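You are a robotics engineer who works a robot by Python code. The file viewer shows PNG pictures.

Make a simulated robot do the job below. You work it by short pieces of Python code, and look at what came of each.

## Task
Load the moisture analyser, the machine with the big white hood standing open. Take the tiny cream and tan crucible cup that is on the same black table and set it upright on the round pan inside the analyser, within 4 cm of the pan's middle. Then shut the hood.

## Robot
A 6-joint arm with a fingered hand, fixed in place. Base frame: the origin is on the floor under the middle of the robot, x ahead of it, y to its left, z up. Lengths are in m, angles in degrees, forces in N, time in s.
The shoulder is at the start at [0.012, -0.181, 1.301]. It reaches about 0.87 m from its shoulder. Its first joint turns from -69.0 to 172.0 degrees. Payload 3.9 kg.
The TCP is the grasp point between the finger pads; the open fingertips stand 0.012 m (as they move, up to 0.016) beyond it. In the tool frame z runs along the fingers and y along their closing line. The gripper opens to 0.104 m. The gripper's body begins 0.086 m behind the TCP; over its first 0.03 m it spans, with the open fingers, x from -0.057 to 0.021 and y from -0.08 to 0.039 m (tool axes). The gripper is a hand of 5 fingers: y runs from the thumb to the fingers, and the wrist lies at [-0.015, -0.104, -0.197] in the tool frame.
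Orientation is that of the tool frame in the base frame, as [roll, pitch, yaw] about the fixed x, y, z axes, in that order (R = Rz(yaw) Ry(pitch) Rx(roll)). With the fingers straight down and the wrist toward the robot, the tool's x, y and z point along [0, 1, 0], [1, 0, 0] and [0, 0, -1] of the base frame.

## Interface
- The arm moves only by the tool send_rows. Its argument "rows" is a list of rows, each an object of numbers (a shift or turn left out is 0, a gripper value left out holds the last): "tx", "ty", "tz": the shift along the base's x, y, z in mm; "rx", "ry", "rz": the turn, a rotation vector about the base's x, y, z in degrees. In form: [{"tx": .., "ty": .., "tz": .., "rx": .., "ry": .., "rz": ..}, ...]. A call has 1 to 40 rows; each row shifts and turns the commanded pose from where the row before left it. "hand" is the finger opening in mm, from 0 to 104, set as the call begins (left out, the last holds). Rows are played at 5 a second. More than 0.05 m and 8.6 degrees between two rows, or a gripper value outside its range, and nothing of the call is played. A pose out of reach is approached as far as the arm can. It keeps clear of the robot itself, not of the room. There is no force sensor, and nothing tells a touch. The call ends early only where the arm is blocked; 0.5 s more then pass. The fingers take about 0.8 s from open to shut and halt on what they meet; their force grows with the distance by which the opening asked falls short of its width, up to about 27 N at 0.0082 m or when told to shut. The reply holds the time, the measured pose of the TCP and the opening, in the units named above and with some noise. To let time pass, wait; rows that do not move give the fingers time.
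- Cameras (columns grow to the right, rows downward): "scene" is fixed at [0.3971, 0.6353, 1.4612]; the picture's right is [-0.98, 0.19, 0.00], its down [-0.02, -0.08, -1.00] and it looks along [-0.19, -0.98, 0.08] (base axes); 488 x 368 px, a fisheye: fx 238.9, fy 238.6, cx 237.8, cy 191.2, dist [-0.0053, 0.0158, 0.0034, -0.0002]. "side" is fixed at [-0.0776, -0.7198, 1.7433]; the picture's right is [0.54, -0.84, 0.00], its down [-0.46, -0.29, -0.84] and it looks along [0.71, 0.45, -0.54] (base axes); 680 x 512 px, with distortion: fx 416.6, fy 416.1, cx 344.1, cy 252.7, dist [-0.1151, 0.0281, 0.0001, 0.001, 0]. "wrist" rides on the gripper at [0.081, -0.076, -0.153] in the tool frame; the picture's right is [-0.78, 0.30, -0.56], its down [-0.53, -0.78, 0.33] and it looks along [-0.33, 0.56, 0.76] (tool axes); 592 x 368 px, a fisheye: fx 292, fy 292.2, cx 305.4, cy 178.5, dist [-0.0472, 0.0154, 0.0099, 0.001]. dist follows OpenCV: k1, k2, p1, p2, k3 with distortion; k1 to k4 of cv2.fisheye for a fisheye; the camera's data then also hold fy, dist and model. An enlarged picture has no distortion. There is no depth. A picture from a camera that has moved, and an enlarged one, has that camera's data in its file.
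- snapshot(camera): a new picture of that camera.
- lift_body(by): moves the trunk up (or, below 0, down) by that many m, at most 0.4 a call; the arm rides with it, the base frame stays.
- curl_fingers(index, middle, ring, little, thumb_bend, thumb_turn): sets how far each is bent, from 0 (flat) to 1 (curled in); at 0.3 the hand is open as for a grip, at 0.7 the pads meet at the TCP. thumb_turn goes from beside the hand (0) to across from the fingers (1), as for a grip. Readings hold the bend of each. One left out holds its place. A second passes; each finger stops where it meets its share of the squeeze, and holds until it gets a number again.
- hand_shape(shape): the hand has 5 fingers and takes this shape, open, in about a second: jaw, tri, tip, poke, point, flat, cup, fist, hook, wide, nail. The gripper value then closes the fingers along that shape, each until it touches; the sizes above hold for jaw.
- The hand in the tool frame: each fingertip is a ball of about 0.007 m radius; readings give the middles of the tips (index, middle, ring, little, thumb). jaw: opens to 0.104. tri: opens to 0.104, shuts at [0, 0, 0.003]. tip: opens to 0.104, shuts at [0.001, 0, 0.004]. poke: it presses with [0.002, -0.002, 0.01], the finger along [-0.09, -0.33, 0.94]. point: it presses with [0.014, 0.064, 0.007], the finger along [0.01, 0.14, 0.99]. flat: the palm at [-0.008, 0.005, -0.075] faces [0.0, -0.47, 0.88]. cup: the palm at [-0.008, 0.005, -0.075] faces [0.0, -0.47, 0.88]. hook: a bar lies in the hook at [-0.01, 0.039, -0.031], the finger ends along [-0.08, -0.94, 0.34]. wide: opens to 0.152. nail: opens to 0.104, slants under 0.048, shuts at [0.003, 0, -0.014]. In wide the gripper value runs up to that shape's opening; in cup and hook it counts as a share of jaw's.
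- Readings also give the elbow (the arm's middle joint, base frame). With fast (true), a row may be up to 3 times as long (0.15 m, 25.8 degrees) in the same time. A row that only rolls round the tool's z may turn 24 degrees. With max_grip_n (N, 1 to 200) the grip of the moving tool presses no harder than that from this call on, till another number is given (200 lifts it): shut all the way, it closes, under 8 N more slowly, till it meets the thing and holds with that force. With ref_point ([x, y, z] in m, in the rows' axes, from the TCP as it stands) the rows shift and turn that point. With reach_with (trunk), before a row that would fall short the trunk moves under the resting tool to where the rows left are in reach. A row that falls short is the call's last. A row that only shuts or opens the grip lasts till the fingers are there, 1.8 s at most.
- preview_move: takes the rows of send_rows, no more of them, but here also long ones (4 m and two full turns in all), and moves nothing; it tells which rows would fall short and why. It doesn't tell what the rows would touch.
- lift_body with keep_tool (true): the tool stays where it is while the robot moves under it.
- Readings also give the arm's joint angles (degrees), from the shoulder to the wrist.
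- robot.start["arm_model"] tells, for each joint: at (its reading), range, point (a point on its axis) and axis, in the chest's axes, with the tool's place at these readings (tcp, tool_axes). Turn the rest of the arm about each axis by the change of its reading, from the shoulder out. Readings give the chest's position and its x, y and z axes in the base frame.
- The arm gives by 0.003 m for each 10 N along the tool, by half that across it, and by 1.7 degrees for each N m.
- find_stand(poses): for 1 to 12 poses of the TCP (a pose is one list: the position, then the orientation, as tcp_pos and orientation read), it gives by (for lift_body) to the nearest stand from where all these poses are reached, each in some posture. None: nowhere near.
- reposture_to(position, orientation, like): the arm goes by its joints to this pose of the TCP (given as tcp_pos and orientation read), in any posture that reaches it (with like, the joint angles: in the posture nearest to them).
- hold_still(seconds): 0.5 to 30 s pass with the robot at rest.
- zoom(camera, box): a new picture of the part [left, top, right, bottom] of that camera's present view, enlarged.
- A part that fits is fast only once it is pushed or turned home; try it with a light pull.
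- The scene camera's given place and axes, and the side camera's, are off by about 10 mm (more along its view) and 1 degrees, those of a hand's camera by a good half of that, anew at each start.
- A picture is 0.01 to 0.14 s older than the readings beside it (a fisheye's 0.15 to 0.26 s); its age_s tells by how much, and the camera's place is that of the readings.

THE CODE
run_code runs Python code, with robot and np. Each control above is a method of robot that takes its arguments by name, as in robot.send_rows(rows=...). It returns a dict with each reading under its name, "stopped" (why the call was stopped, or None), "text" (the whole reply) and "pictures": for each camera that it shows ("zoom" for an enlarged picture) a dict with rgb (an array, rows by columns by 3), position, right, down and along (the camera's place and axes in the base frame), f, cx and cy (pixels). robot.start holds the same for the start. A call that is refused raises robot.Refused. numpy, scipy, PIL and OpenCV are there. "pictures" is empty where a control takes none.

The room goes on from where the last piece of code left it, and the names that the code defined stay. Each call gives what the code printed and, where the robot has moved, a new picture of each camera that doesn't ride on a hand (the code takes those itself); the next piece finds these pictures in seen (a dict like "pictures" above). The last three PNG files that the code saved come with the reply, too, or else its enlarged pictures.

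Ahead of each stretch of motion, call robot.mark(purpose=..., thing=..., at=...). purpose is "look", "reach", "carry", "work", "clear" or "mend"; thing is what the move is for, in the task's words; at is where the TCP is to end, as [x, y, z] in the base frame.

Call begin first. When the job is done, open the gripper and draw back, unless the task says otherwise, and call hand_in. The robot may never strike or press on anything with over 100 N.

Request:
begin()

```text
The code runs in /workdir/runs/start0.
time_s: 0.0
tcp_pos: [0.504, -0.0341, 1.5924]
orientation: [180.0, -0.1, 90.1]
opening: 0.1038
shape: jaw
bend: [0.3, 0.3, 0.3, 0.3, 0.3, 0.97]
fingertips: [[0.0056, 0.0581, 0.0036], [-0.011, 0.0585, 0.0034], [-0.0276, 0.0591, 0.0005], [-0.0431, 0.057, -0.0186], [0.0005, -0.0587, 0.0019]]
joint angles: [135.3, -18.4, 0.0, 13.9, 2.5, -111.3, 19.0]
elbow: [0.2147, -0.0778, 1.5429]
trunk travel left (down, up): [-0.403, 0.054]
chest position: [-0.0297, -0.0068, 1.3022]
chest axes: [[1.0, 0.0, -0.0071], [0.0, 1.0, 0.0046], [0.0071, -0.0046, 1.0]]
at 0 s; pictures: scene, side
```

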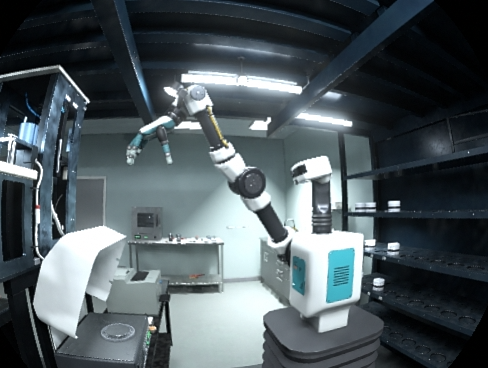

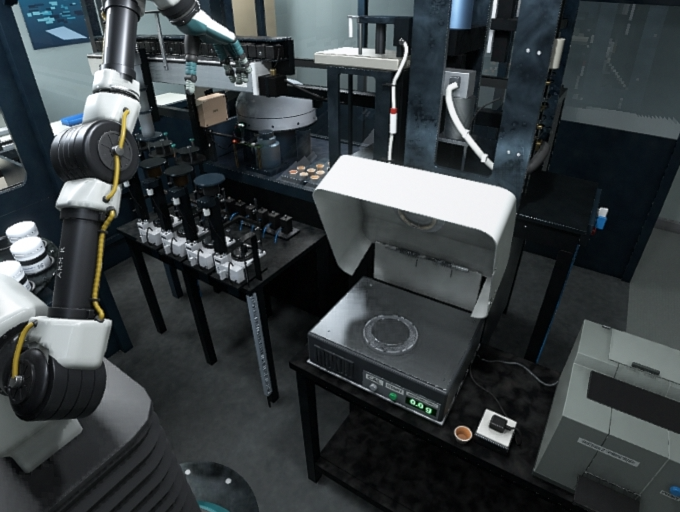

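```python
import json
from PIL import Image
print(robot.start.keys())
for k,v in robot.start.items():
    if k not in('pictures',): print(k, v)
for c,p in robot.start['pictures'].items():
    print(c,{k:(v if k!='rgb' else v.shape) for k,v in p.items()})
def save(p,name,scale=1):
    im=Image.fromarray(p['rgb'])
    if scale!=1: im=im.resize((int(im.width*scale),int(im.height*scale)),Image.LANCZOS)
    im.save(name)
Z={}
Z['s1']=robot.zoom(camera='side',box=[280,130,560,470])['pictures']['zoom']
Z['s2']=robot.zoom(camera='side',box=[420,380,540,470])['pictures']['zoom']
Z['c1']=robot.zoom(camera='scene',box=[20,210,200,368])['pictures']['zoom']
for k in Z:
    save(Z[k],k+'.png'); print(k,{a:(v if a!='rgb' else v.shape) for a,v in Z[k].items()})
```

```text
dict_keys(['stopped', 'text', 'time_s', 'tcp_pos', 'orientation', 'opening', 'shape', 'bend', 'fingertips', 'joint angles', 'elbow', 'trunk travel left (down, up)', 'chest position', 'chest axes', 'pictures', 'arm_model'])
stopped None
text time_s: 0.0
tcp_pos: [0.504, -0.0341, 1.5924]
orientation: [180.0, -0.1, 90.1]
opening: 0.1038
shape: jaw
bend: [0.3, 0.3, 0.3, 0.3, 0.3, 0.97]
fingertips: [[0.0056, 0.0581, 0.0036], [-0.011, 0.0585, 0.0034], [-0.0276, 0.0591, 0.0005], [-0.0431, 0.057, -0.0186], [0.0005, -0.0587, 0.0019]]
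joint angles: [135.3, -18.4, 0.0, 13.9, 2.5, -111.3, 19.0]
elbow: [0.2147, -0.0778, 1.5429]
trunk travel left (down, up): [-0.403, 0.054]
chest position: [-0.0297, -0.0068, 1.3022]
chest axes: [[1.0, 0.0, -0.0071], [0.0, 1.0, 0.0046], [0.0071, -0.0046, 1.0]]
time_s 0.0
tcp_pos [0.504, -0.0341, 1.5924]
orientation [180.0, -0.1, 90.1]
opening 0.1038
shape jaw
bend [0.3, 0.3, 0.3, 0.3, 0.3, 0.97]
fingertips [[0.0056, 0.0581, 0.0036], [-0.011, 0.0585, 0.0034], [-0.0276, 0.0591, 0.0005], [-0.0431, 0.057, -0.0186], [0.0005, -0.0587, 0.0019]]
joint angles [135.3, -18.4, 0.0, 13.9, 2.5, -111.3, 19.0]
elbow [0.2147, -0.0778, 1.5429]
trunk travel left (down, up) [-0.403, 0.054]
chest position [-0.0297, -0.0068, 1.3022]
chest axes [[1.0, 0.0, -0.0071], [0.0, 1.0, 0.0046], [0.0071, -0.0046, 1.0]]
arm_model {'at': [135.28, -18.36, 0.0, 13.86, 2.47, -111.3, 18.98], 'range': [[-66.0, 170.0], [-23.0, 147.0], [0.0, 0.0], [2.0, 144.0], [-164.0, 164.0], [-115.0, 115.0], [-172.0, 172.0]], 'point': [[0.0424, -0.1056, -0.0015], [0.0424, -0.1753, -0.0012], [0.1088, -0.1437, 0.0655], [0.2426, -0.07, 0.2422], [0.3145, -0.0378, 0.3061], [0.4293, -0.0323, 0.488], [0.4627, -0.0326, 0.4443]], 'axis': [[0.0, -1.0, 0.0046], [0.7093, -0.0033, -0.7049], [0.0, 0.0, 0.0], [0.222, -0.9481, 0.2277], [0.4796, 0.3095, 0.8211], [0.2584, -0.944, 0.2049], [0.607, -0.0063, -0.7947]], 'slides': [False, False, False, False, False, False, False], 'tcp': [0.535, -0.0188, 0.2913], 'tool_axes': [[0.0, 1.0, -0.008], [1.0, 0.0, 0.0065], [0.0065, -0.008, -0.9999]]}
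scene {'position': array([0.3971, 0.6353, 1.4612]), 'right': array([-0.9809,  0.1946,  0.    ]), 'down': array([-0.0156, -0.0786, -0.9968]), 'along': array([-0.194 , -0.9777,  0.0802]), 'f': 238.9, 'cx': 237.8, 'cy': 191.2, 'fy': 238.6, 'dist': array([-0.0053,  0.0158,  0.0034, -0.0002]), 'model': 'fisheye', 'age_s': 0.261, 'rgb': (368, 488, 3)}
wrist {'position': array([0.4283, 0.0485, 1.746 ]), 'right': array([ 0.2959, -0.7767,  0.556 ]), 'down': array([-0.776 , -0.5349, -0.3342]), 'along': array([ 0.557 , -0.3325, -0.761 ]), 'f': 292.0, 'cx': 305.4, 'cy': 178.5, 'fy': 292.2, 'dist': array([-0.0472,  0.0154,  0.0099,  0.001 ]), 'model': 'fisheye', 'age_s': 0.227, 'rgb': (368, 592, 3)}
side {'position': array([-0.0776, -0.7198,  1.7433]), 'right': array([ 0.5406, -0.8413,  0.    ]), 'down': array([-0.4571, -0.2937, -0.8395]), 'along': array([ 0.7063,  0.4538, -0.5433]), 'f': 416.6, 'cx': 344.1, 'cy': 252.7, 'fy': 416.1, 'dist': array([-1.151e-01,  2.810e-02,  1.000e-04,  1.000e-03,  0.000e+00]), 'model': 'radial', 'age_s': 0.115, 'rgb': (512, 680, 3)}
s1 {'position': array([-0.0776, -0.7198,  1.7433]), 'right': array([ 0.5406, -0.8413,  0.    ]), 'down': array([-0.4571, -0.2937, -0.8395]), 'along': array([ 0.7063,  0.4538, -0.5433]), 'f': 595.7, 'cx': 223.6, 'cy': 182.7, 'age_s': 0.115, 'rgb': (513, 680, 3)}
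s2 {'position': array([-0.0776, -0.7198,  1.7433]), 'right': array([ 0.5406, -0.8413,  0.    ]), 'down': array([-0.4571, -0.2937, -0.8395]), 'along': array([ 0.7063,  0.4538, -0.5433]), 'f': 2124.8, 'cx': -383.6, 'cy': -659.2, 'age_s': 0.115, 'rgb': (513, 680, 3)}
c1 {'position': array([0.3971, 0.6353, 1.4612]), 'right': array([-0.9809,  0.1946,  0.    ]), 'down': array([-0.0156, -0.0786, -0.9968]), 'along': array([-0.194 , -0.9777,  0.0802]), 'f': 236.4, 'cx': 506.7, 'cy': -19.1, 'age_s': 0.261, 'rgb': (488, 488, 3)}
at 0 s; pictures: s1.png, s2.png, c1.png
```

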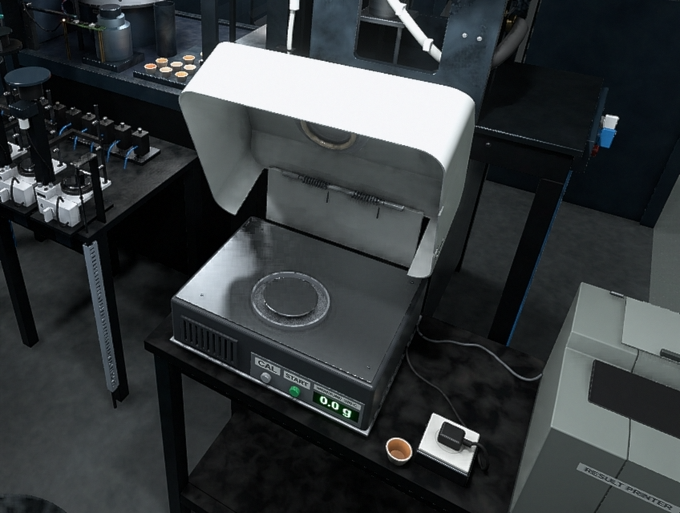

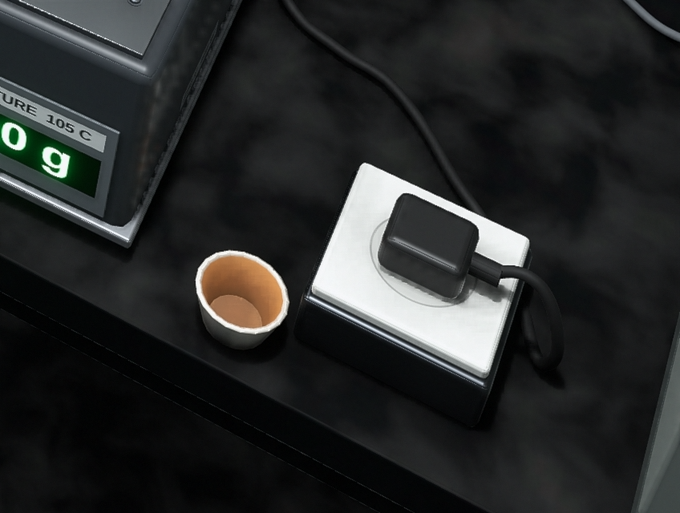

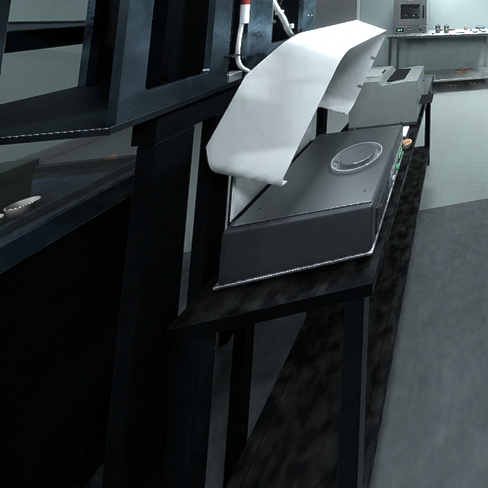

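```python
Z['c2']=robot.zoom(camera='scene',box=[90,295,170,355])['pictures']['zoom']
Z['c3']=robot.zoom(camera='scene',box=[30,220,150,340])['pictures']['zoom']
w=robot.snapshot(camera='wrist')['pictures']['wrist']; Z['w0']=w
save(Z['c2'],'c2.png',2);save(Z['c3'],'c3.png',2);save(w,'w0.png',2)
for k in ['c2','c3','w0']:
    print(k,{a:(v if a!='rgb' else v.shape) for a,v in Z[k].items()})
```

```text
c2 {'position': array([0.3971, 0.6353, 1.4612]), 'right': array([-0.9809,  0.1946,  0.    ]), 'down': array([-0.0156, -0.0786, -0.9968]), 'along': array([-0.194 , -0.9777,  0.0802]), 'f': 871.9, 'cx': 760.3, 'cy': -386.8, 'age_s': 0.261, 'rgb': (488, 488, 3)}
c3 {'position': array([0.3971, 0.6353, 1.4612]), 'right': array([-0.9809,  0.1946,  0.    ]), 'down': array([-0.0156, -0.0786, -0.9968]), 'along': array([-0.194 , -0.9777,  0.0802]), 'f': 471.7, 'cx': 670.4, 'cy': -26.6, 'age_s': 0.261, 'rgb': (488, 488, 3)}
w0 {'position': array([0.4283, 0.0485, 1.746 ]), 'right': array([ 0.2959, -0.7767,  0.556 ]), 'down': array([-0.776 , -0.5349, -0.3342]), 'along': array([ 0.557 , -0.3325, -0.761 ]), 'f': 292.0, 'cx': 305.4, 'cy': 178.5, 'fy': 292.2, 'dist': array([-0.0472,  0.0154,  0.0099,  0.001 ]), 'model': 'fisheye', 'age_s': 0.227, 'rgb': (368, 592, 3)}
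at 0 s; pictures: c2.png, c3.png, w0.png
```

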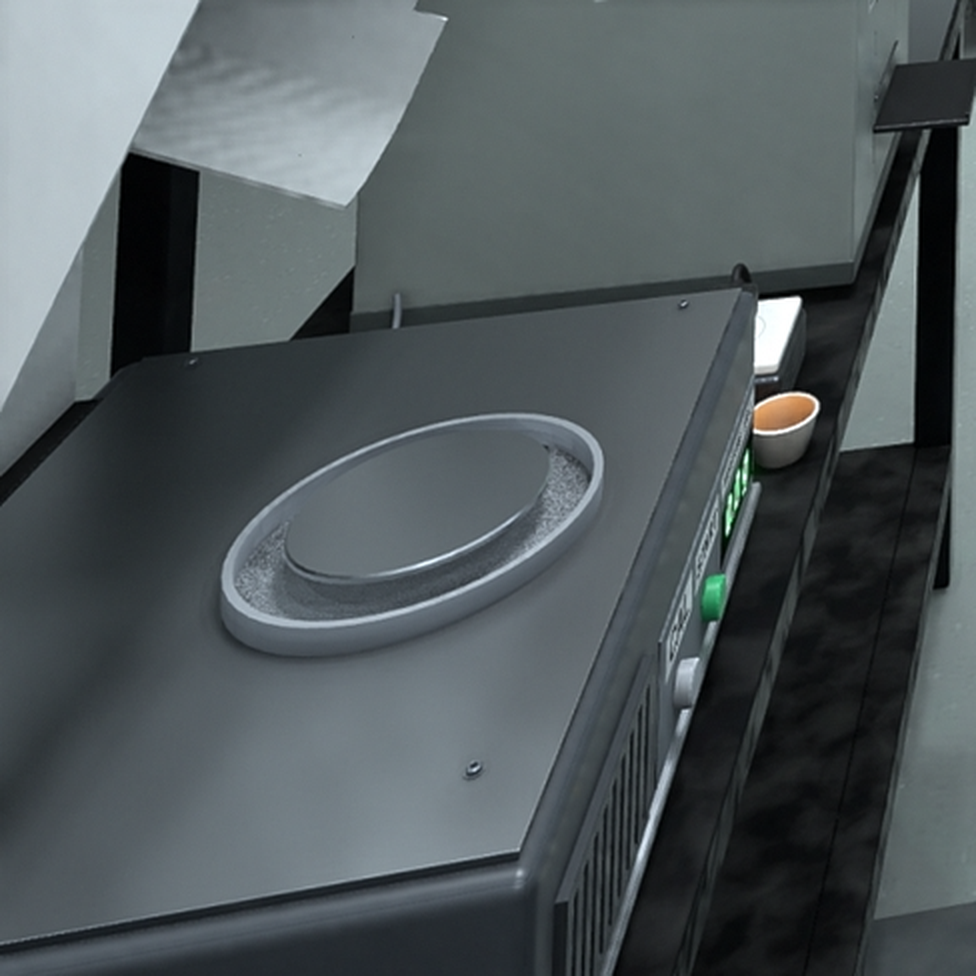

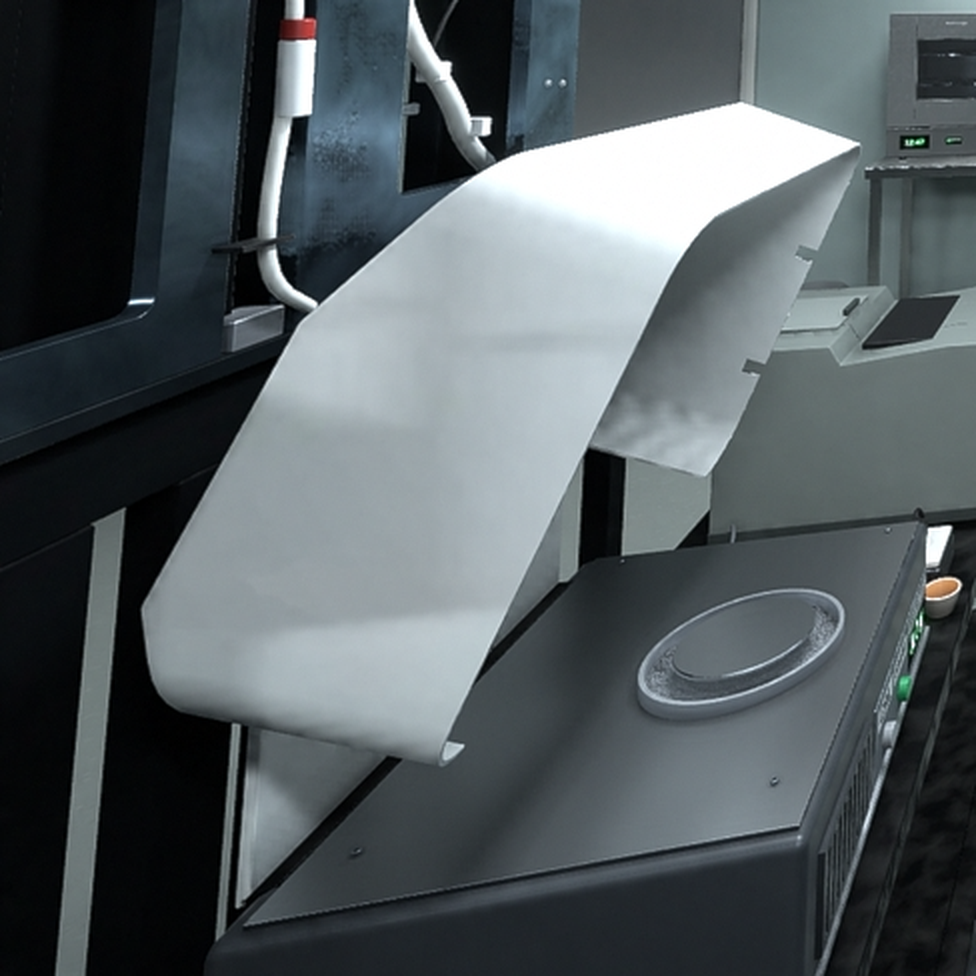

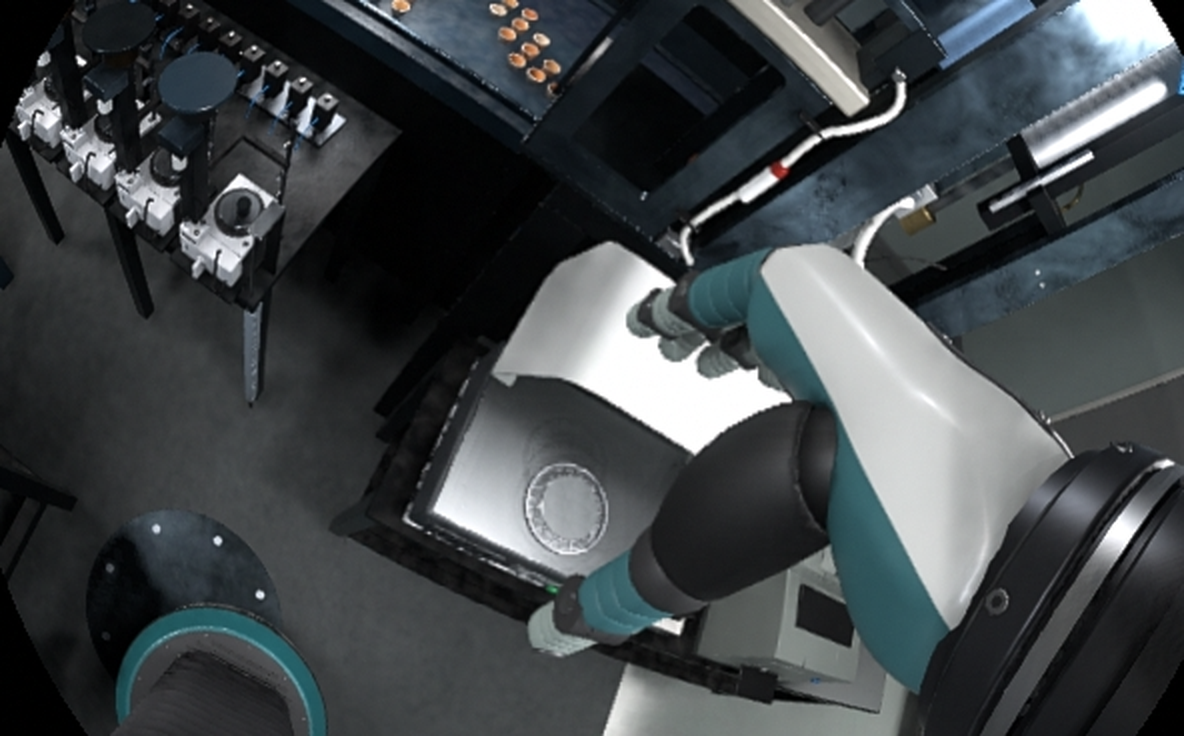

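```python
import cv2
from scipy.spatial.transform import Rotation as Rot
from scipy.optimize import least_squares
def ray(p,u,v,s=1):
    u=(u+.5)/s-.5; v=(v+.5)/s-.5
    f=p['f']; fy=p.get('fy',f)
    x=(u-p['cx'])/f; y=(v-p['cy'])/fy
    m=p.get('model')
    if m=='fisheye':
        q=cv2.fisheye.undistortPoints(np.array([[[x,y]]],float),np.eye(3),np.array(p['dist'],float)); x,y=q[0,0]
    elif m=='radial':
        q=cv2.undistortPoints(np.array([[[x,y]]],float),np.eye(3),np.array(p['dist'],float)); x,y=q[0,0]
    d=x*np.array(p['right'])+y*np.array(p['down'])+np.array(p['along'])
    return np.array(p['position'],float),d/np.linalg.norm(d)
def proj(p,X,s=1):
    d=np.array(X,float)-p['position']
    c=np.array([d@p['right'],d@p['down'],d@p['along']])
    m=p.get('model'); x,y=c[0]/c[2],c[1]/c[2]
    if m=='fisheye':
        r=np.hypot(c[0],c[1]); th=np.arctan2(r,c[2]); k=p['dist']
        td=th*(1+k[0]*th**2+k[1]*th**4+k[2]*th**6+k[3]*th**8); x,y=td*c[0]/r,td*c[1]/r
    elif m=='radial':
        k1,k2,p1,p2,k3=p['dist']; r2=x*x+y*y; g=1+k1*r2+k2*r2*r2+k3*r2**3
        x,y=x*g+2*p1*x*y+p2*(r2+2*x*x), y*g+p1*(r2+2*y*y)+2*p2*x*y
    u=p['cx']+p['f']*x; v=p['cy']+p.get('fy',p['f'])*y
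    return np.array([(u+.5)*s-.5,(v+.5)*s-.5])
def tri(*rs):
    A=np.zeros((3,3));b=np.zeros(3)
    for o,d in rs:
        M=np.eye(3)-np.outer(d,d);A+=M;b+=M@o
    X=np.linalg.solve(A,b)
    return X,[round(float(np.linalg.norm(np.cross(X-o,d))),4) for o,d in rs]
def onz(r,z):
    o,d=r; return o+d*(z-o[2])/d[2]
np.set_printoptions(precision=4,suppress=True)
print('cup rim',tri(ray(Z['s2'],242,292),ray(Z['c2'],783,412,2)))
print('pan',tri(ray(Z['s1'],290,296),ray(Z['c2'],417,503,2),ray(Z['w0'],567,508,2)))
print('pan',tri(ray(Z['s1'],290,296),ray(Z['c2'],417,503,2)))
Z['s3']=robot.zoom(camera='side',box=[300,270,490,430])['pictures']['zoom']
Z['s4']=robot.zoom(camera='side',box=[300,140,530,330])['pictures']['zoom']
Z['w0z']=robot.zoom(camera='wrist',box=[180,100,380,320])['pictures']['zoom']
save(Z['s3'],'s3.png',2);save(Z['s4'],'s4.png',2);save(Z['w0z'],'w0z.png',2)
```

```text
cup rim (array([ 0.632 , -0.6417,  0.7707]), [0.0085, 0.0085])
pan (array([ 0.7446, -0.3501,  0.9   ]), [0.0059, 0.0105, 0.0073])
pan (array([ 0.7469, -0.3541,  0.9012]), [0.0075, 0.0075])
at 0 s; pictures: s3.png, s4.png, w0z.png
```

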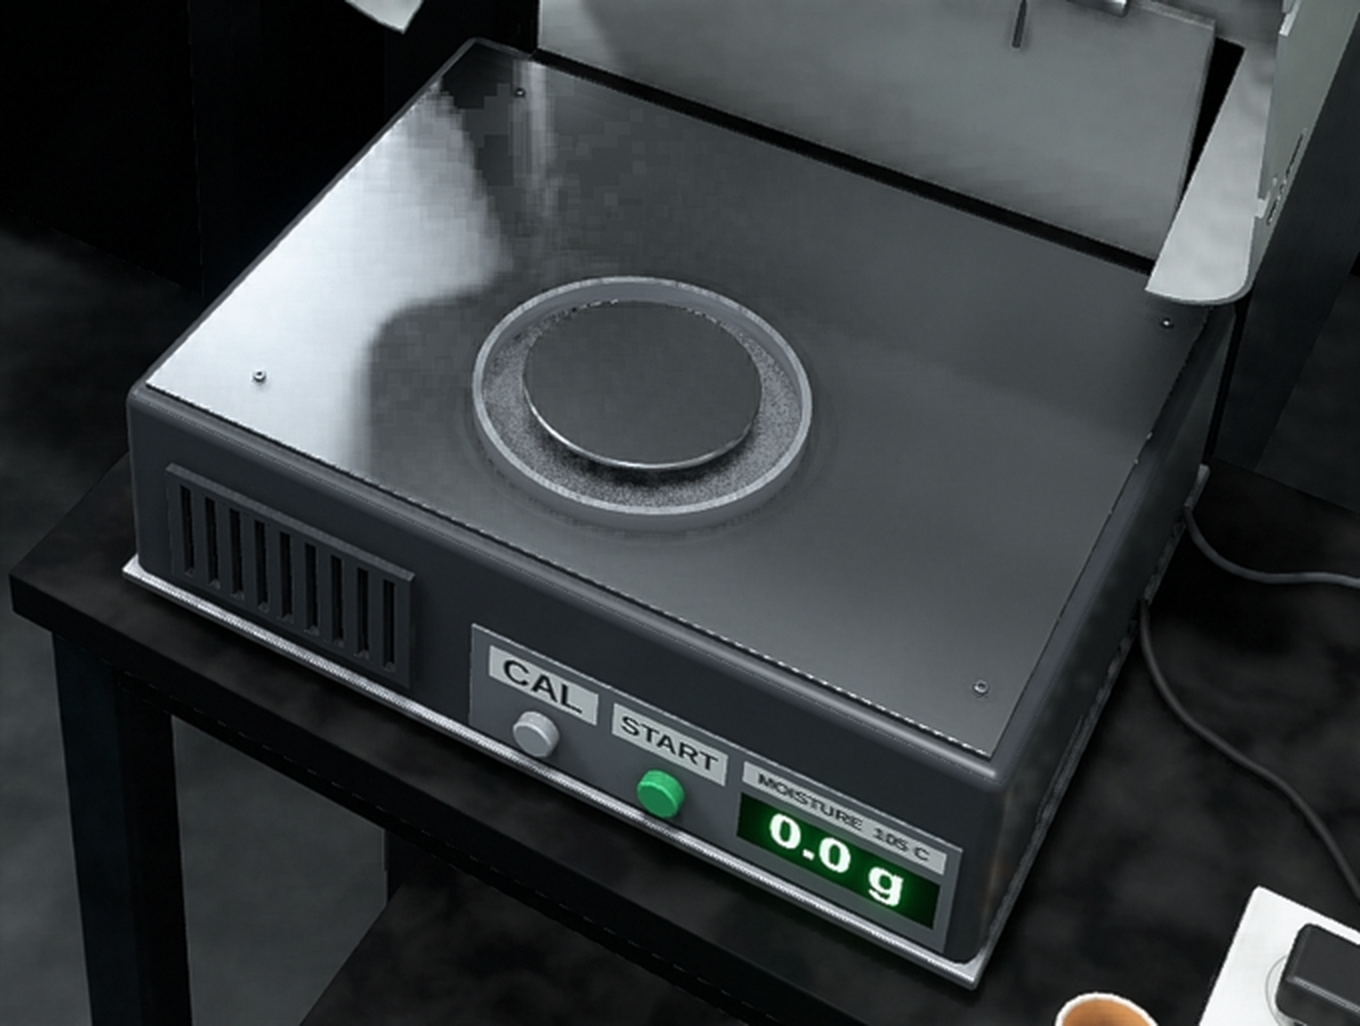

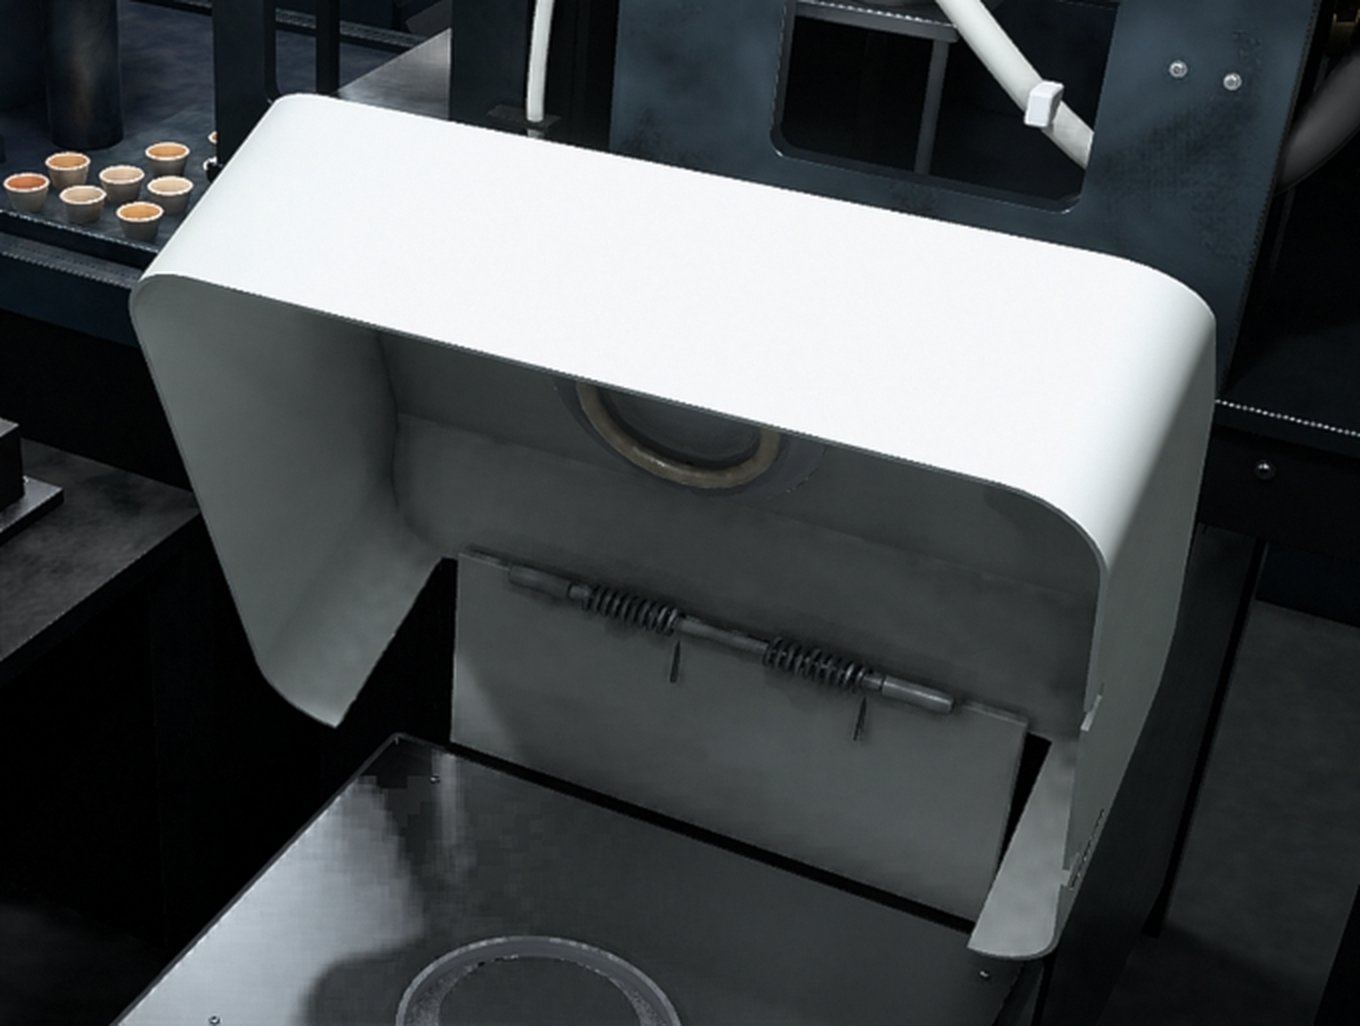

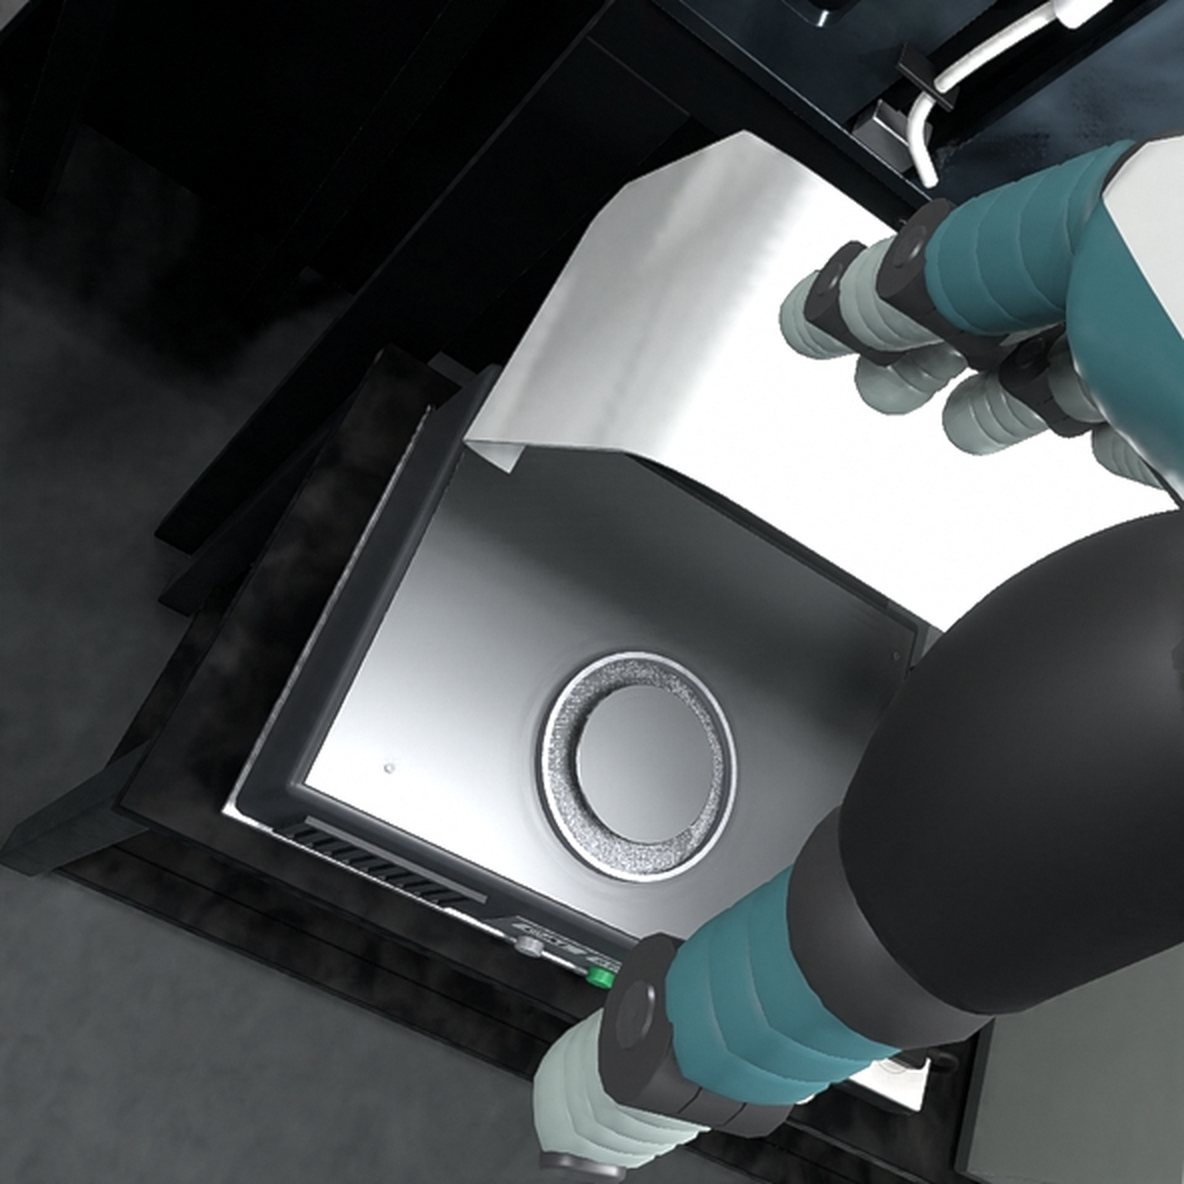

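```python
def Rof(o): return Rot.from_euler('xyz',o,degrees=True).as_matrix()
st=robot.start
R0=Rof(st['orientation']); P0=np.array(st['tcp_pos'])
tips0=[P0+R0@np.array(t) for t in st['fingertips']]
Z['c4']=robot.zoom(camera='scene',box=[115,100,195,180])['pictures']['zoom']
Z['s5']=robot.zoom(camera='side',box=[160,0,290,110])['pictures']['zoom']
Z['w0b']=robot.zoom(camera='wrist',box=[330,20,560,200])['pictures']['zoom']
from PIL import ImageDraw
def mark(p,name,pts,s=2,r=4):
    im=Image.fromarray(p['rgb']); im=im.resize((int(im.width*s),int(im.height*s)),Image.LANCZOS)
    d=ImageDraw.Draw(im)
    for i,X in enumerate(pts):
        u,v=proj(p,X,s); d.ellipse([u-r,v-r,u+r,v+r],outline=(255,0,0)); d.text((u+5,v),str(i),fill=(255,255,0))
    im.save(name)
mark(Z['c4'],'c4.png',tips0); mark(Z['s5'],'s5.png',tips0); save(Z['w0b'],'w0b.png',2)
for k in ['c4','s5','w0z']: print(k,[proj(Z[k],t,2) for t in tips0])
```

```text
c4 [array([313.6016, 774.7666]), array([327.6138, 786.1566]), array([340.5318, 787.4934]), array([363.9272, 733.0298]), array([766.0379, 789.1296])]
s5 [array([764.6865, 745.4589]), array([814.0856, 751.0739]), array([863.4562, 744.7895]), array([893.9133, 666.5637]), array([395.2125, 819.6854])]
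w0z [array([816.5534, 340.2354]), array([893.3537, 392.6914]), array([977.5273, 436.7045]), array([1125.1627,  460.2564]), array([ 590.174, 1123.288])]
at 0 s; pictures: c4.png, s5.png, w0b.png
```

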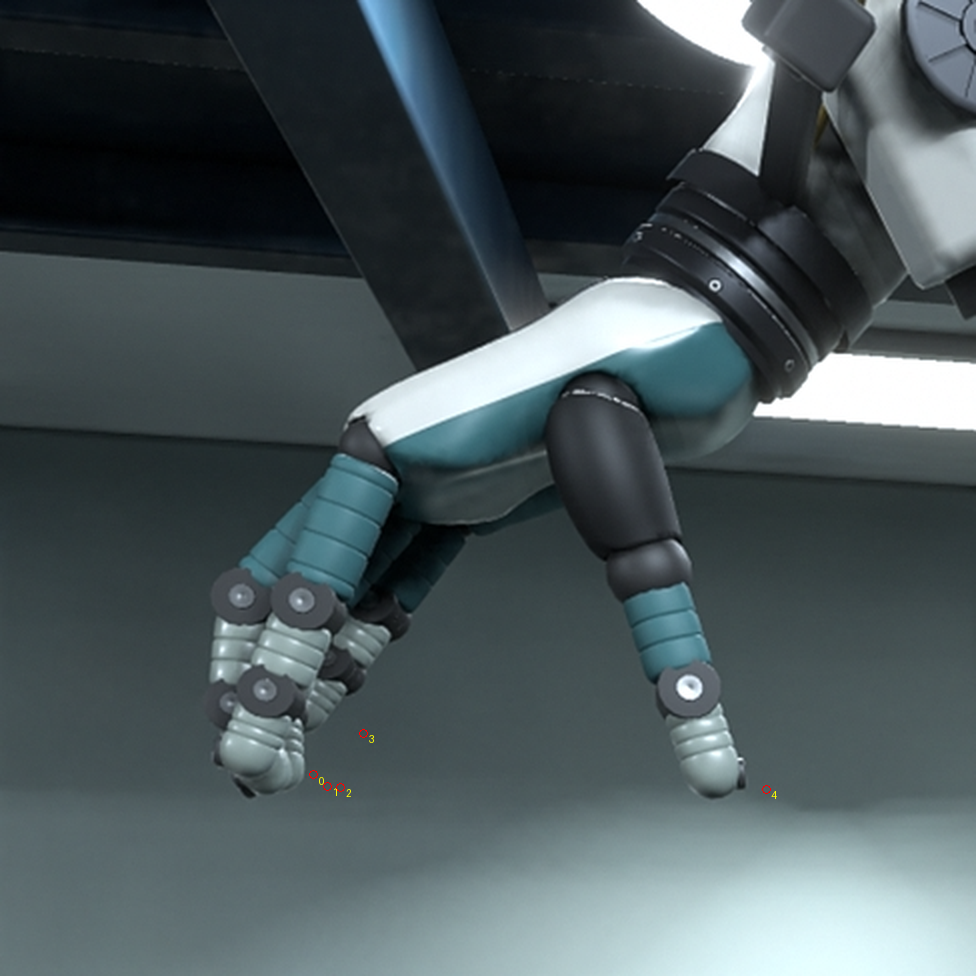

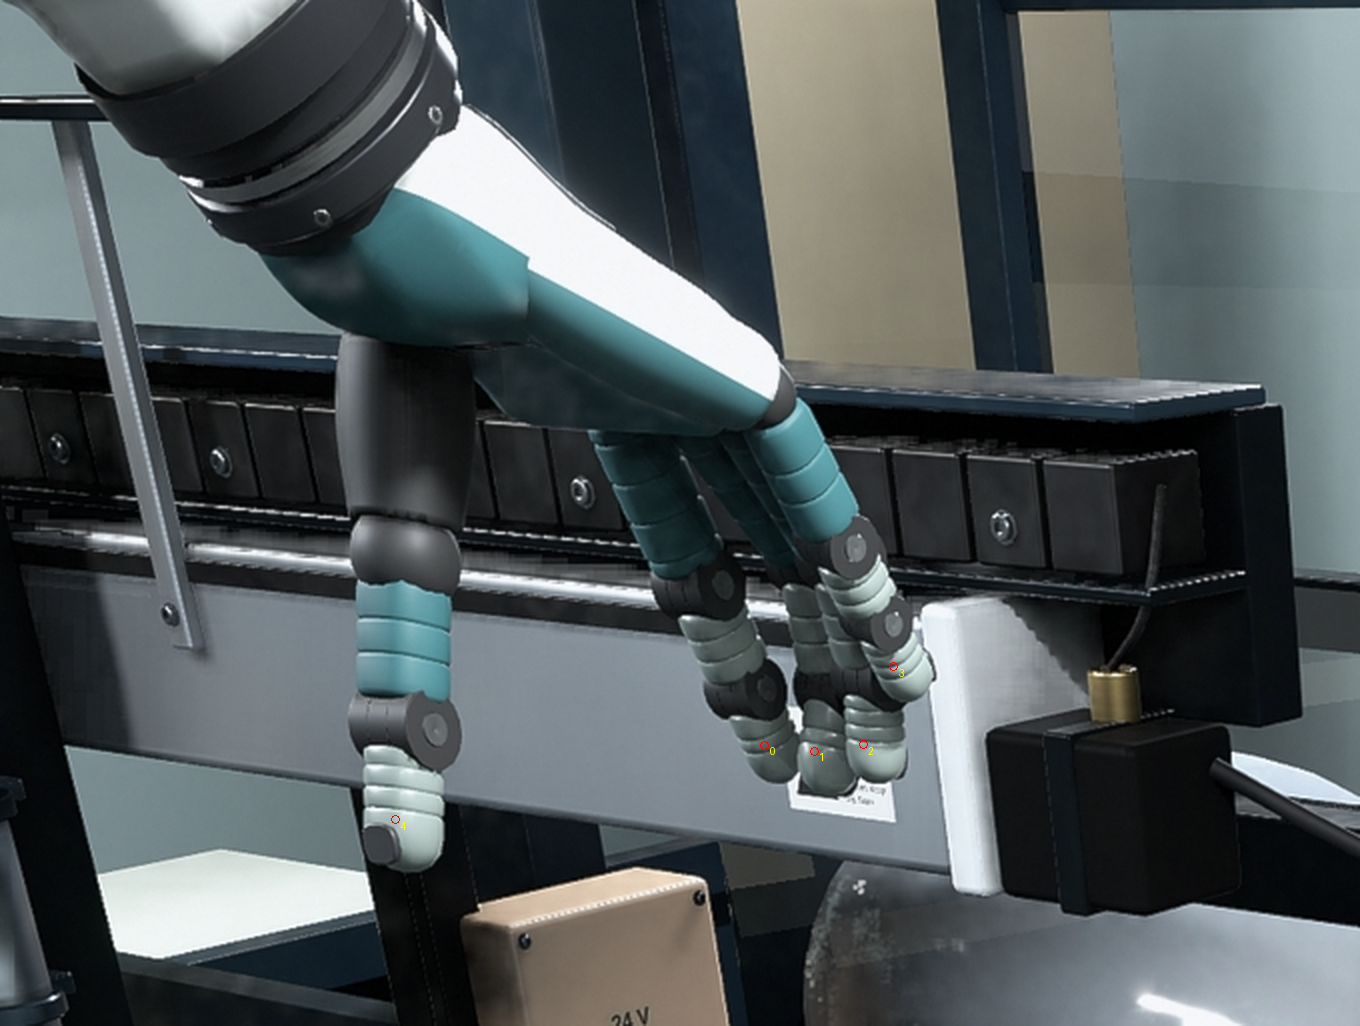

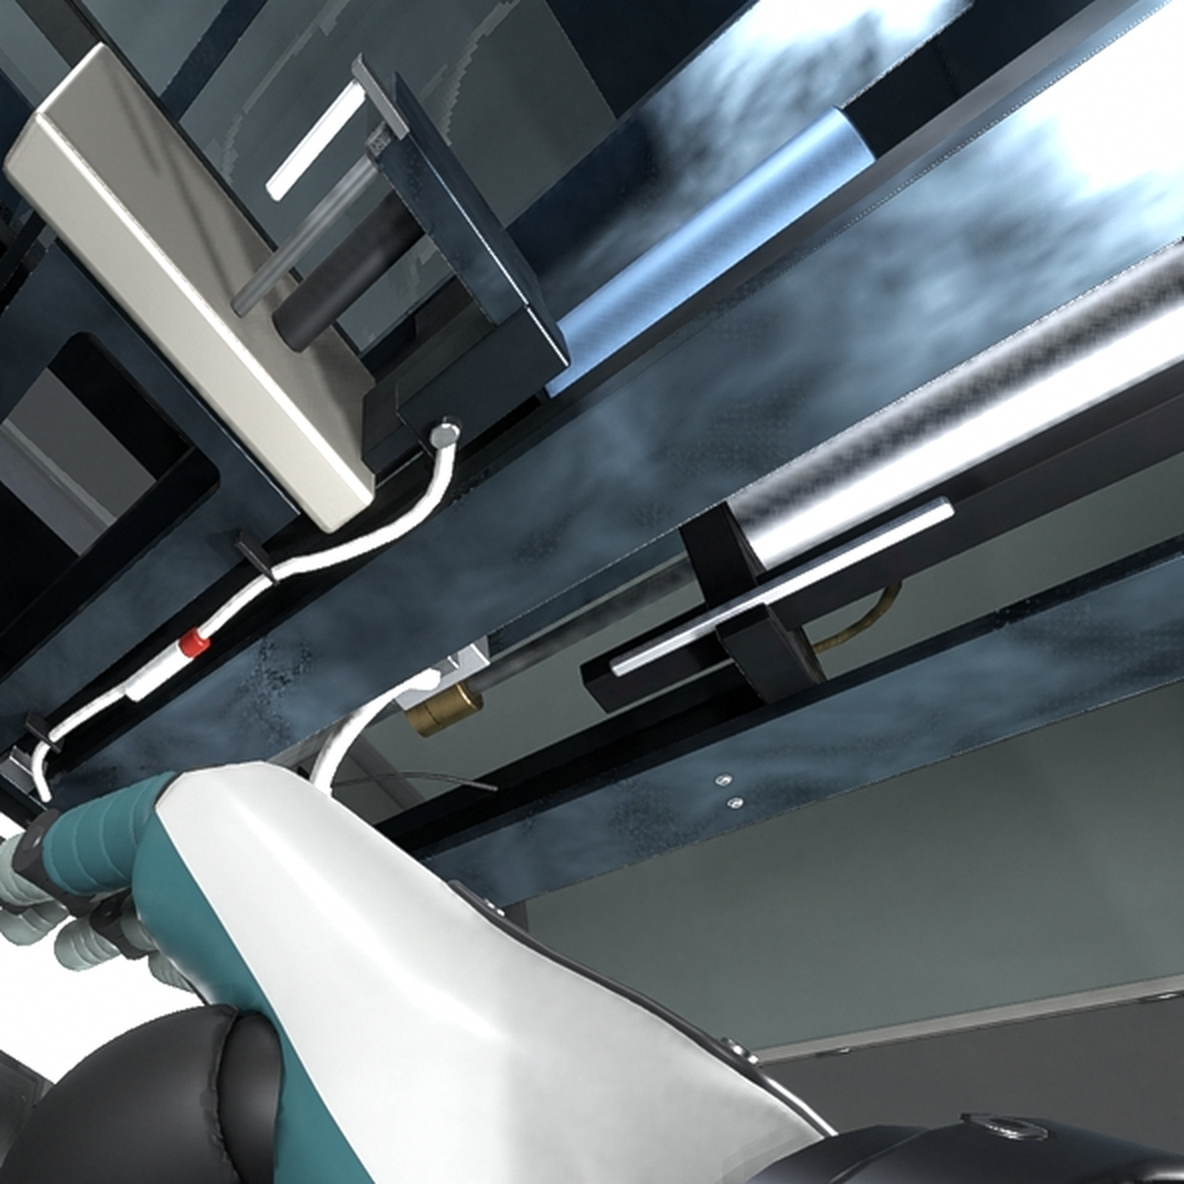

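```python
Z['s6']=robot.zoom(camera='side',box=[370,20,560,170])['pictures']['zoom']
save(Z['s6'],'s6.png',2)
for k in Z: Z[k]['cam']={'s':'side','c':'scene','w':'wrist'}[k[0]]
for k in ['w0','w0z','w0b']: Z[k]['Rt']=R0
CAL={'side':np.zeros(6),'scene':np.zeros(6),'wrist':np.zeros(6)}
def corr(p,cal=None):
    cal=cal or CAL
    c=cal[p['cam']]; q=dict(p)
    t=c[:3]; rv=c[3:]
    if p['cam']=='wrist': t=p['Rt']@t; rv=p['Rt']@rv
    Rm=Rot.from_rotvec(rv).as_matrix()
    q['position']=np.array(p['position'])+t
    for a in('right','down','along'): q[a]=Rm@np.array(p[a])
    return q
OBS={ # name: list of (pic,u,v,scale,sigma px)
'sFL':[('s3',259,376,2,1.5),('c2',473,769,2,1.5),('w0z',389,767,2,1.5),('c3',774,781,2,1.5)],
'sFR':[('s3',981,688,2,1.5),('c2',683,304,2,1.5)],
'sBL':[('s3',519,92,2,1.5),('c3',355,852,2,1.5)],
'sBR':[('s3',1167,323,2,1.5),('c2',192,362,2,1.5),('w0z',896,656,2,1.5)],
'pFL':[('s3',146,384,2,2),('c2',519,852,2,2),('w0z',304,783,2,2)],
'pFR':[('s3',991,757,2,2),('c2',738,290,2,2)],
'bFL':[('s3',123,572,2,3),('w0z',223,811,2,3)],
'pan':[('s3',643,383,2,3),('c2',417,503,2,3),('w0z',650,764,2,3)],
'cup':[('s2',242,292,1,1.5),('c2',783,412,2,2)],
'hLB':[('s4',337,726,2,3),('c3',464,745,2,3),('w0z',510,472,2,3)],
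'f1':[('s4',1178,69,2,1.5),('c3',549,83,2,1.5)],
'f2':[('s4',1232,81,2,1.5),('c3',562,83,2,1.5)],
'red':[('c3',297,29,2,3),('w0b',194,642,2,3)],
}
KN=[ # known points
(tips0[0],'c4',250,752,2,5),(tips0[4],'c4',711,769,2,5),
(tips0[0],'s5',771,755,2,5),(tips0[4],'s5',405,838,2,5),(tips0[2],'s5',876,755,2,5),(tips0[3],'s5',905,676,2,5),
(tips0[0],'w0z',818,320,2,10),(tips0[1],'w0z',893,378,2,10),(tips0[2],'w0z',980,418,2,10),(tips0[4],'w0z',585,1108,2,14)]
def BA(verbose=True,level=(('sFL','sFR','sBL','sBR'),('pFL','pFR'),('f1','f2'))):
    names=list(OBS)
    X0=[tri(*[ray(corr(Z[k]),u,v,s) for k,u,v,s,_ in OBS[n]])[0] for n in names]
    x0=np.concatenate([CAL['side'],CAL['scene'],CAL['wrist'],np.ravel(X0)])
    def res(x,rep=False):
        cal={'side':x[:6],'scene':x[6:12],'wrist':x[12:18]}; X=dict(zip(names,x[18:].reshape(-1,3)))
        C={k:corr(Z[k],cal) for k in Z}
        r=[x[0:3]/.008,x[3:6]/.012,x[6:9]/.008,x[9:12]/.012,x[12:15]/.004,x[15:18]/.007]
        for n in names:
            for k,u,v,s,sg in OBS[n]:
                e=(proj(C[k],X[n],s)-[u,v]); r.append(e/sg)
                if rep and np.abs(e/sg).max()>1.5: print('  big',n,k,e)
        for P,k,u,v,s,sg in KN:
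            e=(proj(C[k],P,s)-[u,v]); r.append(e/sg)
            if rep and np.abs(e/sg).max()>1.5: print('  bigK',k,e)
        for g in level:
            zs=np.array([X[n][2] for n in g]); r.append((zs-zs.mean())/.0007)
        return np.concatenate(r)
    s=least_squares(res,x0,loss='soft_l1',x_scale=.01)
    x=s.x; CAL.update({'side':x[:6],'scene':x[6:12],'wrist':x[12:18]})
    PT=dict(zip(names,x[18:].reshape(-1,3)))
    if verbose:
        res(x,True); print('cost',s.cost)
        for c in CAL: print(c,CAL[c][:3]*1000,np.degrees(CAL[c][3:]))
        for n in PT: print(n,PT[n])
    return PT
PT=BA()
for u,v in[(724,779),(735,803)]:
    o,d=ray(corr(Z['w0b']),u,v,2); print([proj(corr(Z['s6']),o+d*t,2) for t in(.8,.9,1.0)])
```

```text
cost 4.921987701627378
side [ 2.6904  2.796  -0.6813] [0.3224 0.1063 0.0784]
scene [-6.3041 -2.1587 -1.0833] [ 0.3386 -0.2596 -0.6618]
wrist [-1.066  -0.7443  0.5371] [ 0.3295 -0.0636  0.134 ]
sFL [ 0.6533 -0.188   0.8912]
sFR [ 0.6614 -0.5439  0.8914]
sBL [ 0.9118 -0.1821  0.8913]
sBR [ 0.9194 -0.5382  0.8912]
pFL [ 0.6222 -0.1445  0.8886]
pFR [ 0.6334 -0.5595  0.8886]
bFL [ 0.611  -0.1315  0.7642]
pan [ 0.7336 -0.3501  0.9052]
cup [ 0.6187 -0.632   0.7744]
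hLB [ 0.8359 -0.1546  0.9687]
f1 [ 1.0023 -0.5198  1.3931]
f2 [ 1.0027 -0.5447  1.3923]
red [ 0.9885 -0.1925  1.4532]
[array([1039.5008,  225.0786]), array([1277.1867,  258.4057]), array([1502.3043,  289.9706])]
[array([1068.0485,  233.3037]), array([1312.5905,  267.9978]), array([1544.876 ,  300.9531])]
at 0 s; pictures: s6.png
```

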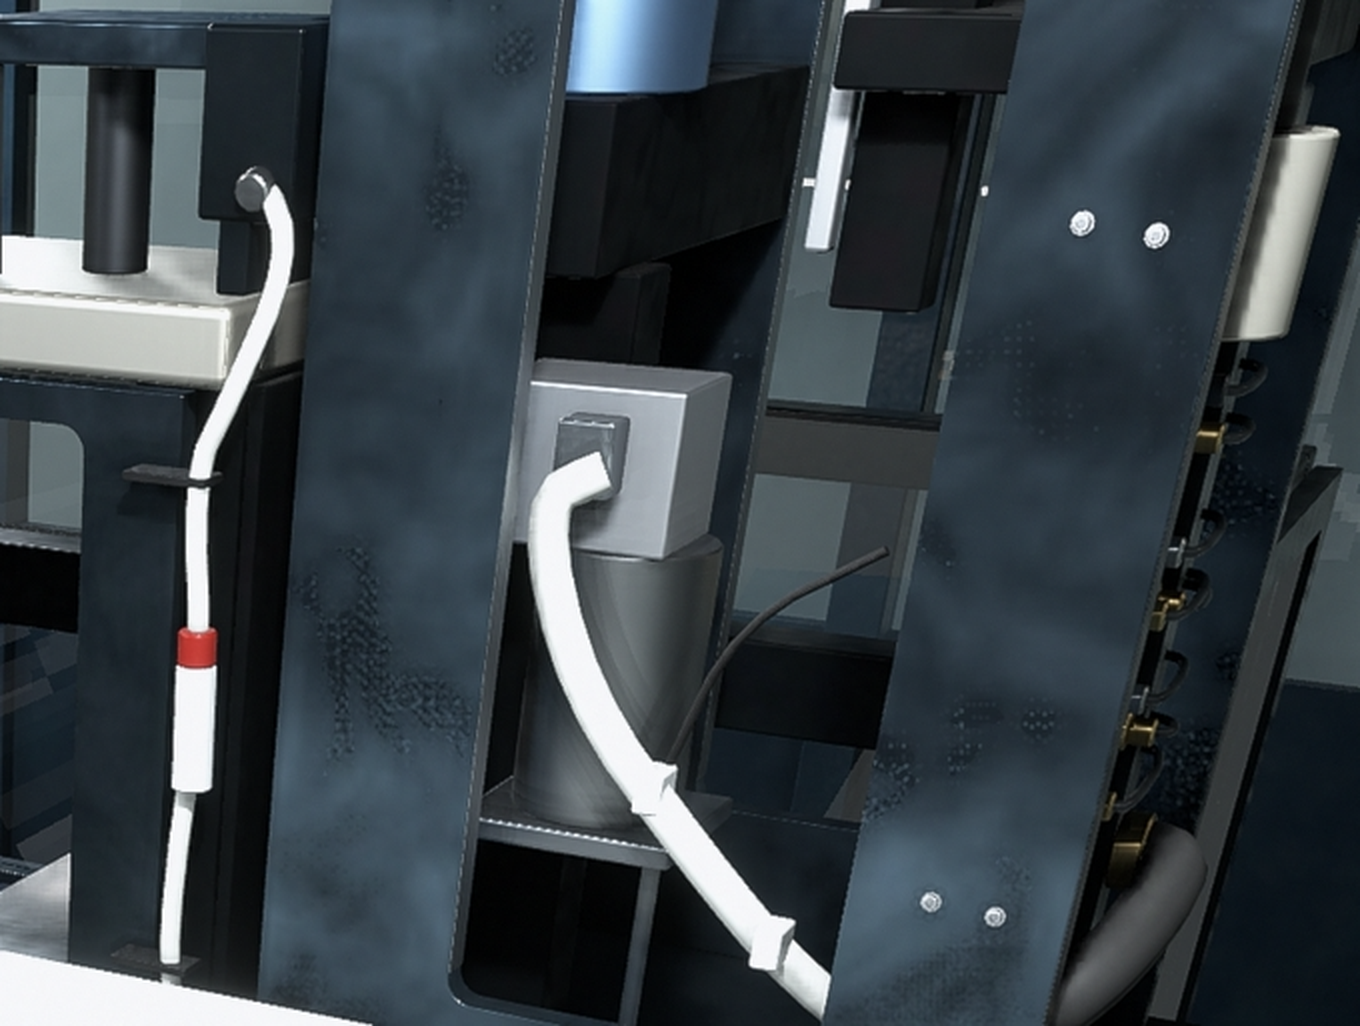

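```python
Z['s6']['cam']='side'
OBS['g1']=[('w0b',724,779,2,1.5),('s6',1082,222,2,1.5)]
OBS['g2']=[('w0b',735,803,2,1.5),('s6',1156,235,2,1.5)]
OBS['f1'].append(('s6',930,901,2,1.5));OBS['f2'].append(('s6',994,916,2,1.5))
OBS['red'].append(('s6',197,648,2,3))
OBS['knob']=[('w0b',444,435,2,2),('s6',251,190,2,2)]
PT=BA()
Z['c5']=robot.zoom(camera='scene',box=[138,305,168,335])['pictures']['zoom']; Z['c5']['cam']='scene'
Z['s7']=robot.zoom(camera='side',box=[435,400,525,460])['pictures']['zoom']; Z['s7']['cam']='side'
Z['c6']=robot.zoom(camera='scene',box=[65,215,140,290])['pictures']['zoom']; Z['c6']['cam']='scene'
for k in['c5','s7','c6']: save(Z[k],k+'.png',2)
```

```text
cost 6.630958702217524
side [ 4.9339  4.7665 -0.9948] [0.3584 0.1663 0.0873]
scene [-5.8871 -2.4028 -1.0454] [ 0.3375 -0.2603 -0.6889]
wrist [-0.1606 -2.0655 -1.2777] [ 0.2775 -0.0082  0.1685]
sFL [ 0.6528 -0.1866  0.8925]
sFR [ 0.6607 -0.5417  0.8927]
sBL [ 0.9106 -0.1808  0.8925]
sBR [ 0.918  -0.5361  0.8925]
pFL [ 0.6218 -0.1432  0.8899]
pFR [ 0.6328 -0.5573  0.8899]
bFL [ 0.6106 -0.1299  0.7655]
pan [ 0.7329 -0.3485  0.9064]
cup [ 0.6181 -0.6296  0.776 ]
hLB [ 0.8352 -0.1534  0.9698]
f1 [ 1.0009 -0.5179  1.3933]
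f2 [ 1.0011 -0.5428  1.3921]
red [ 0.9884 -0.1925  1.4538]
g1 [ 1.0019 -0.5189  1.6371]
g2 [ 1.0013 -0.5439  1.6343]
knob [ 1.0124 -0.1933  1.6318]
at 0 s; pictures: c5.png, s7.png, c6.png
```

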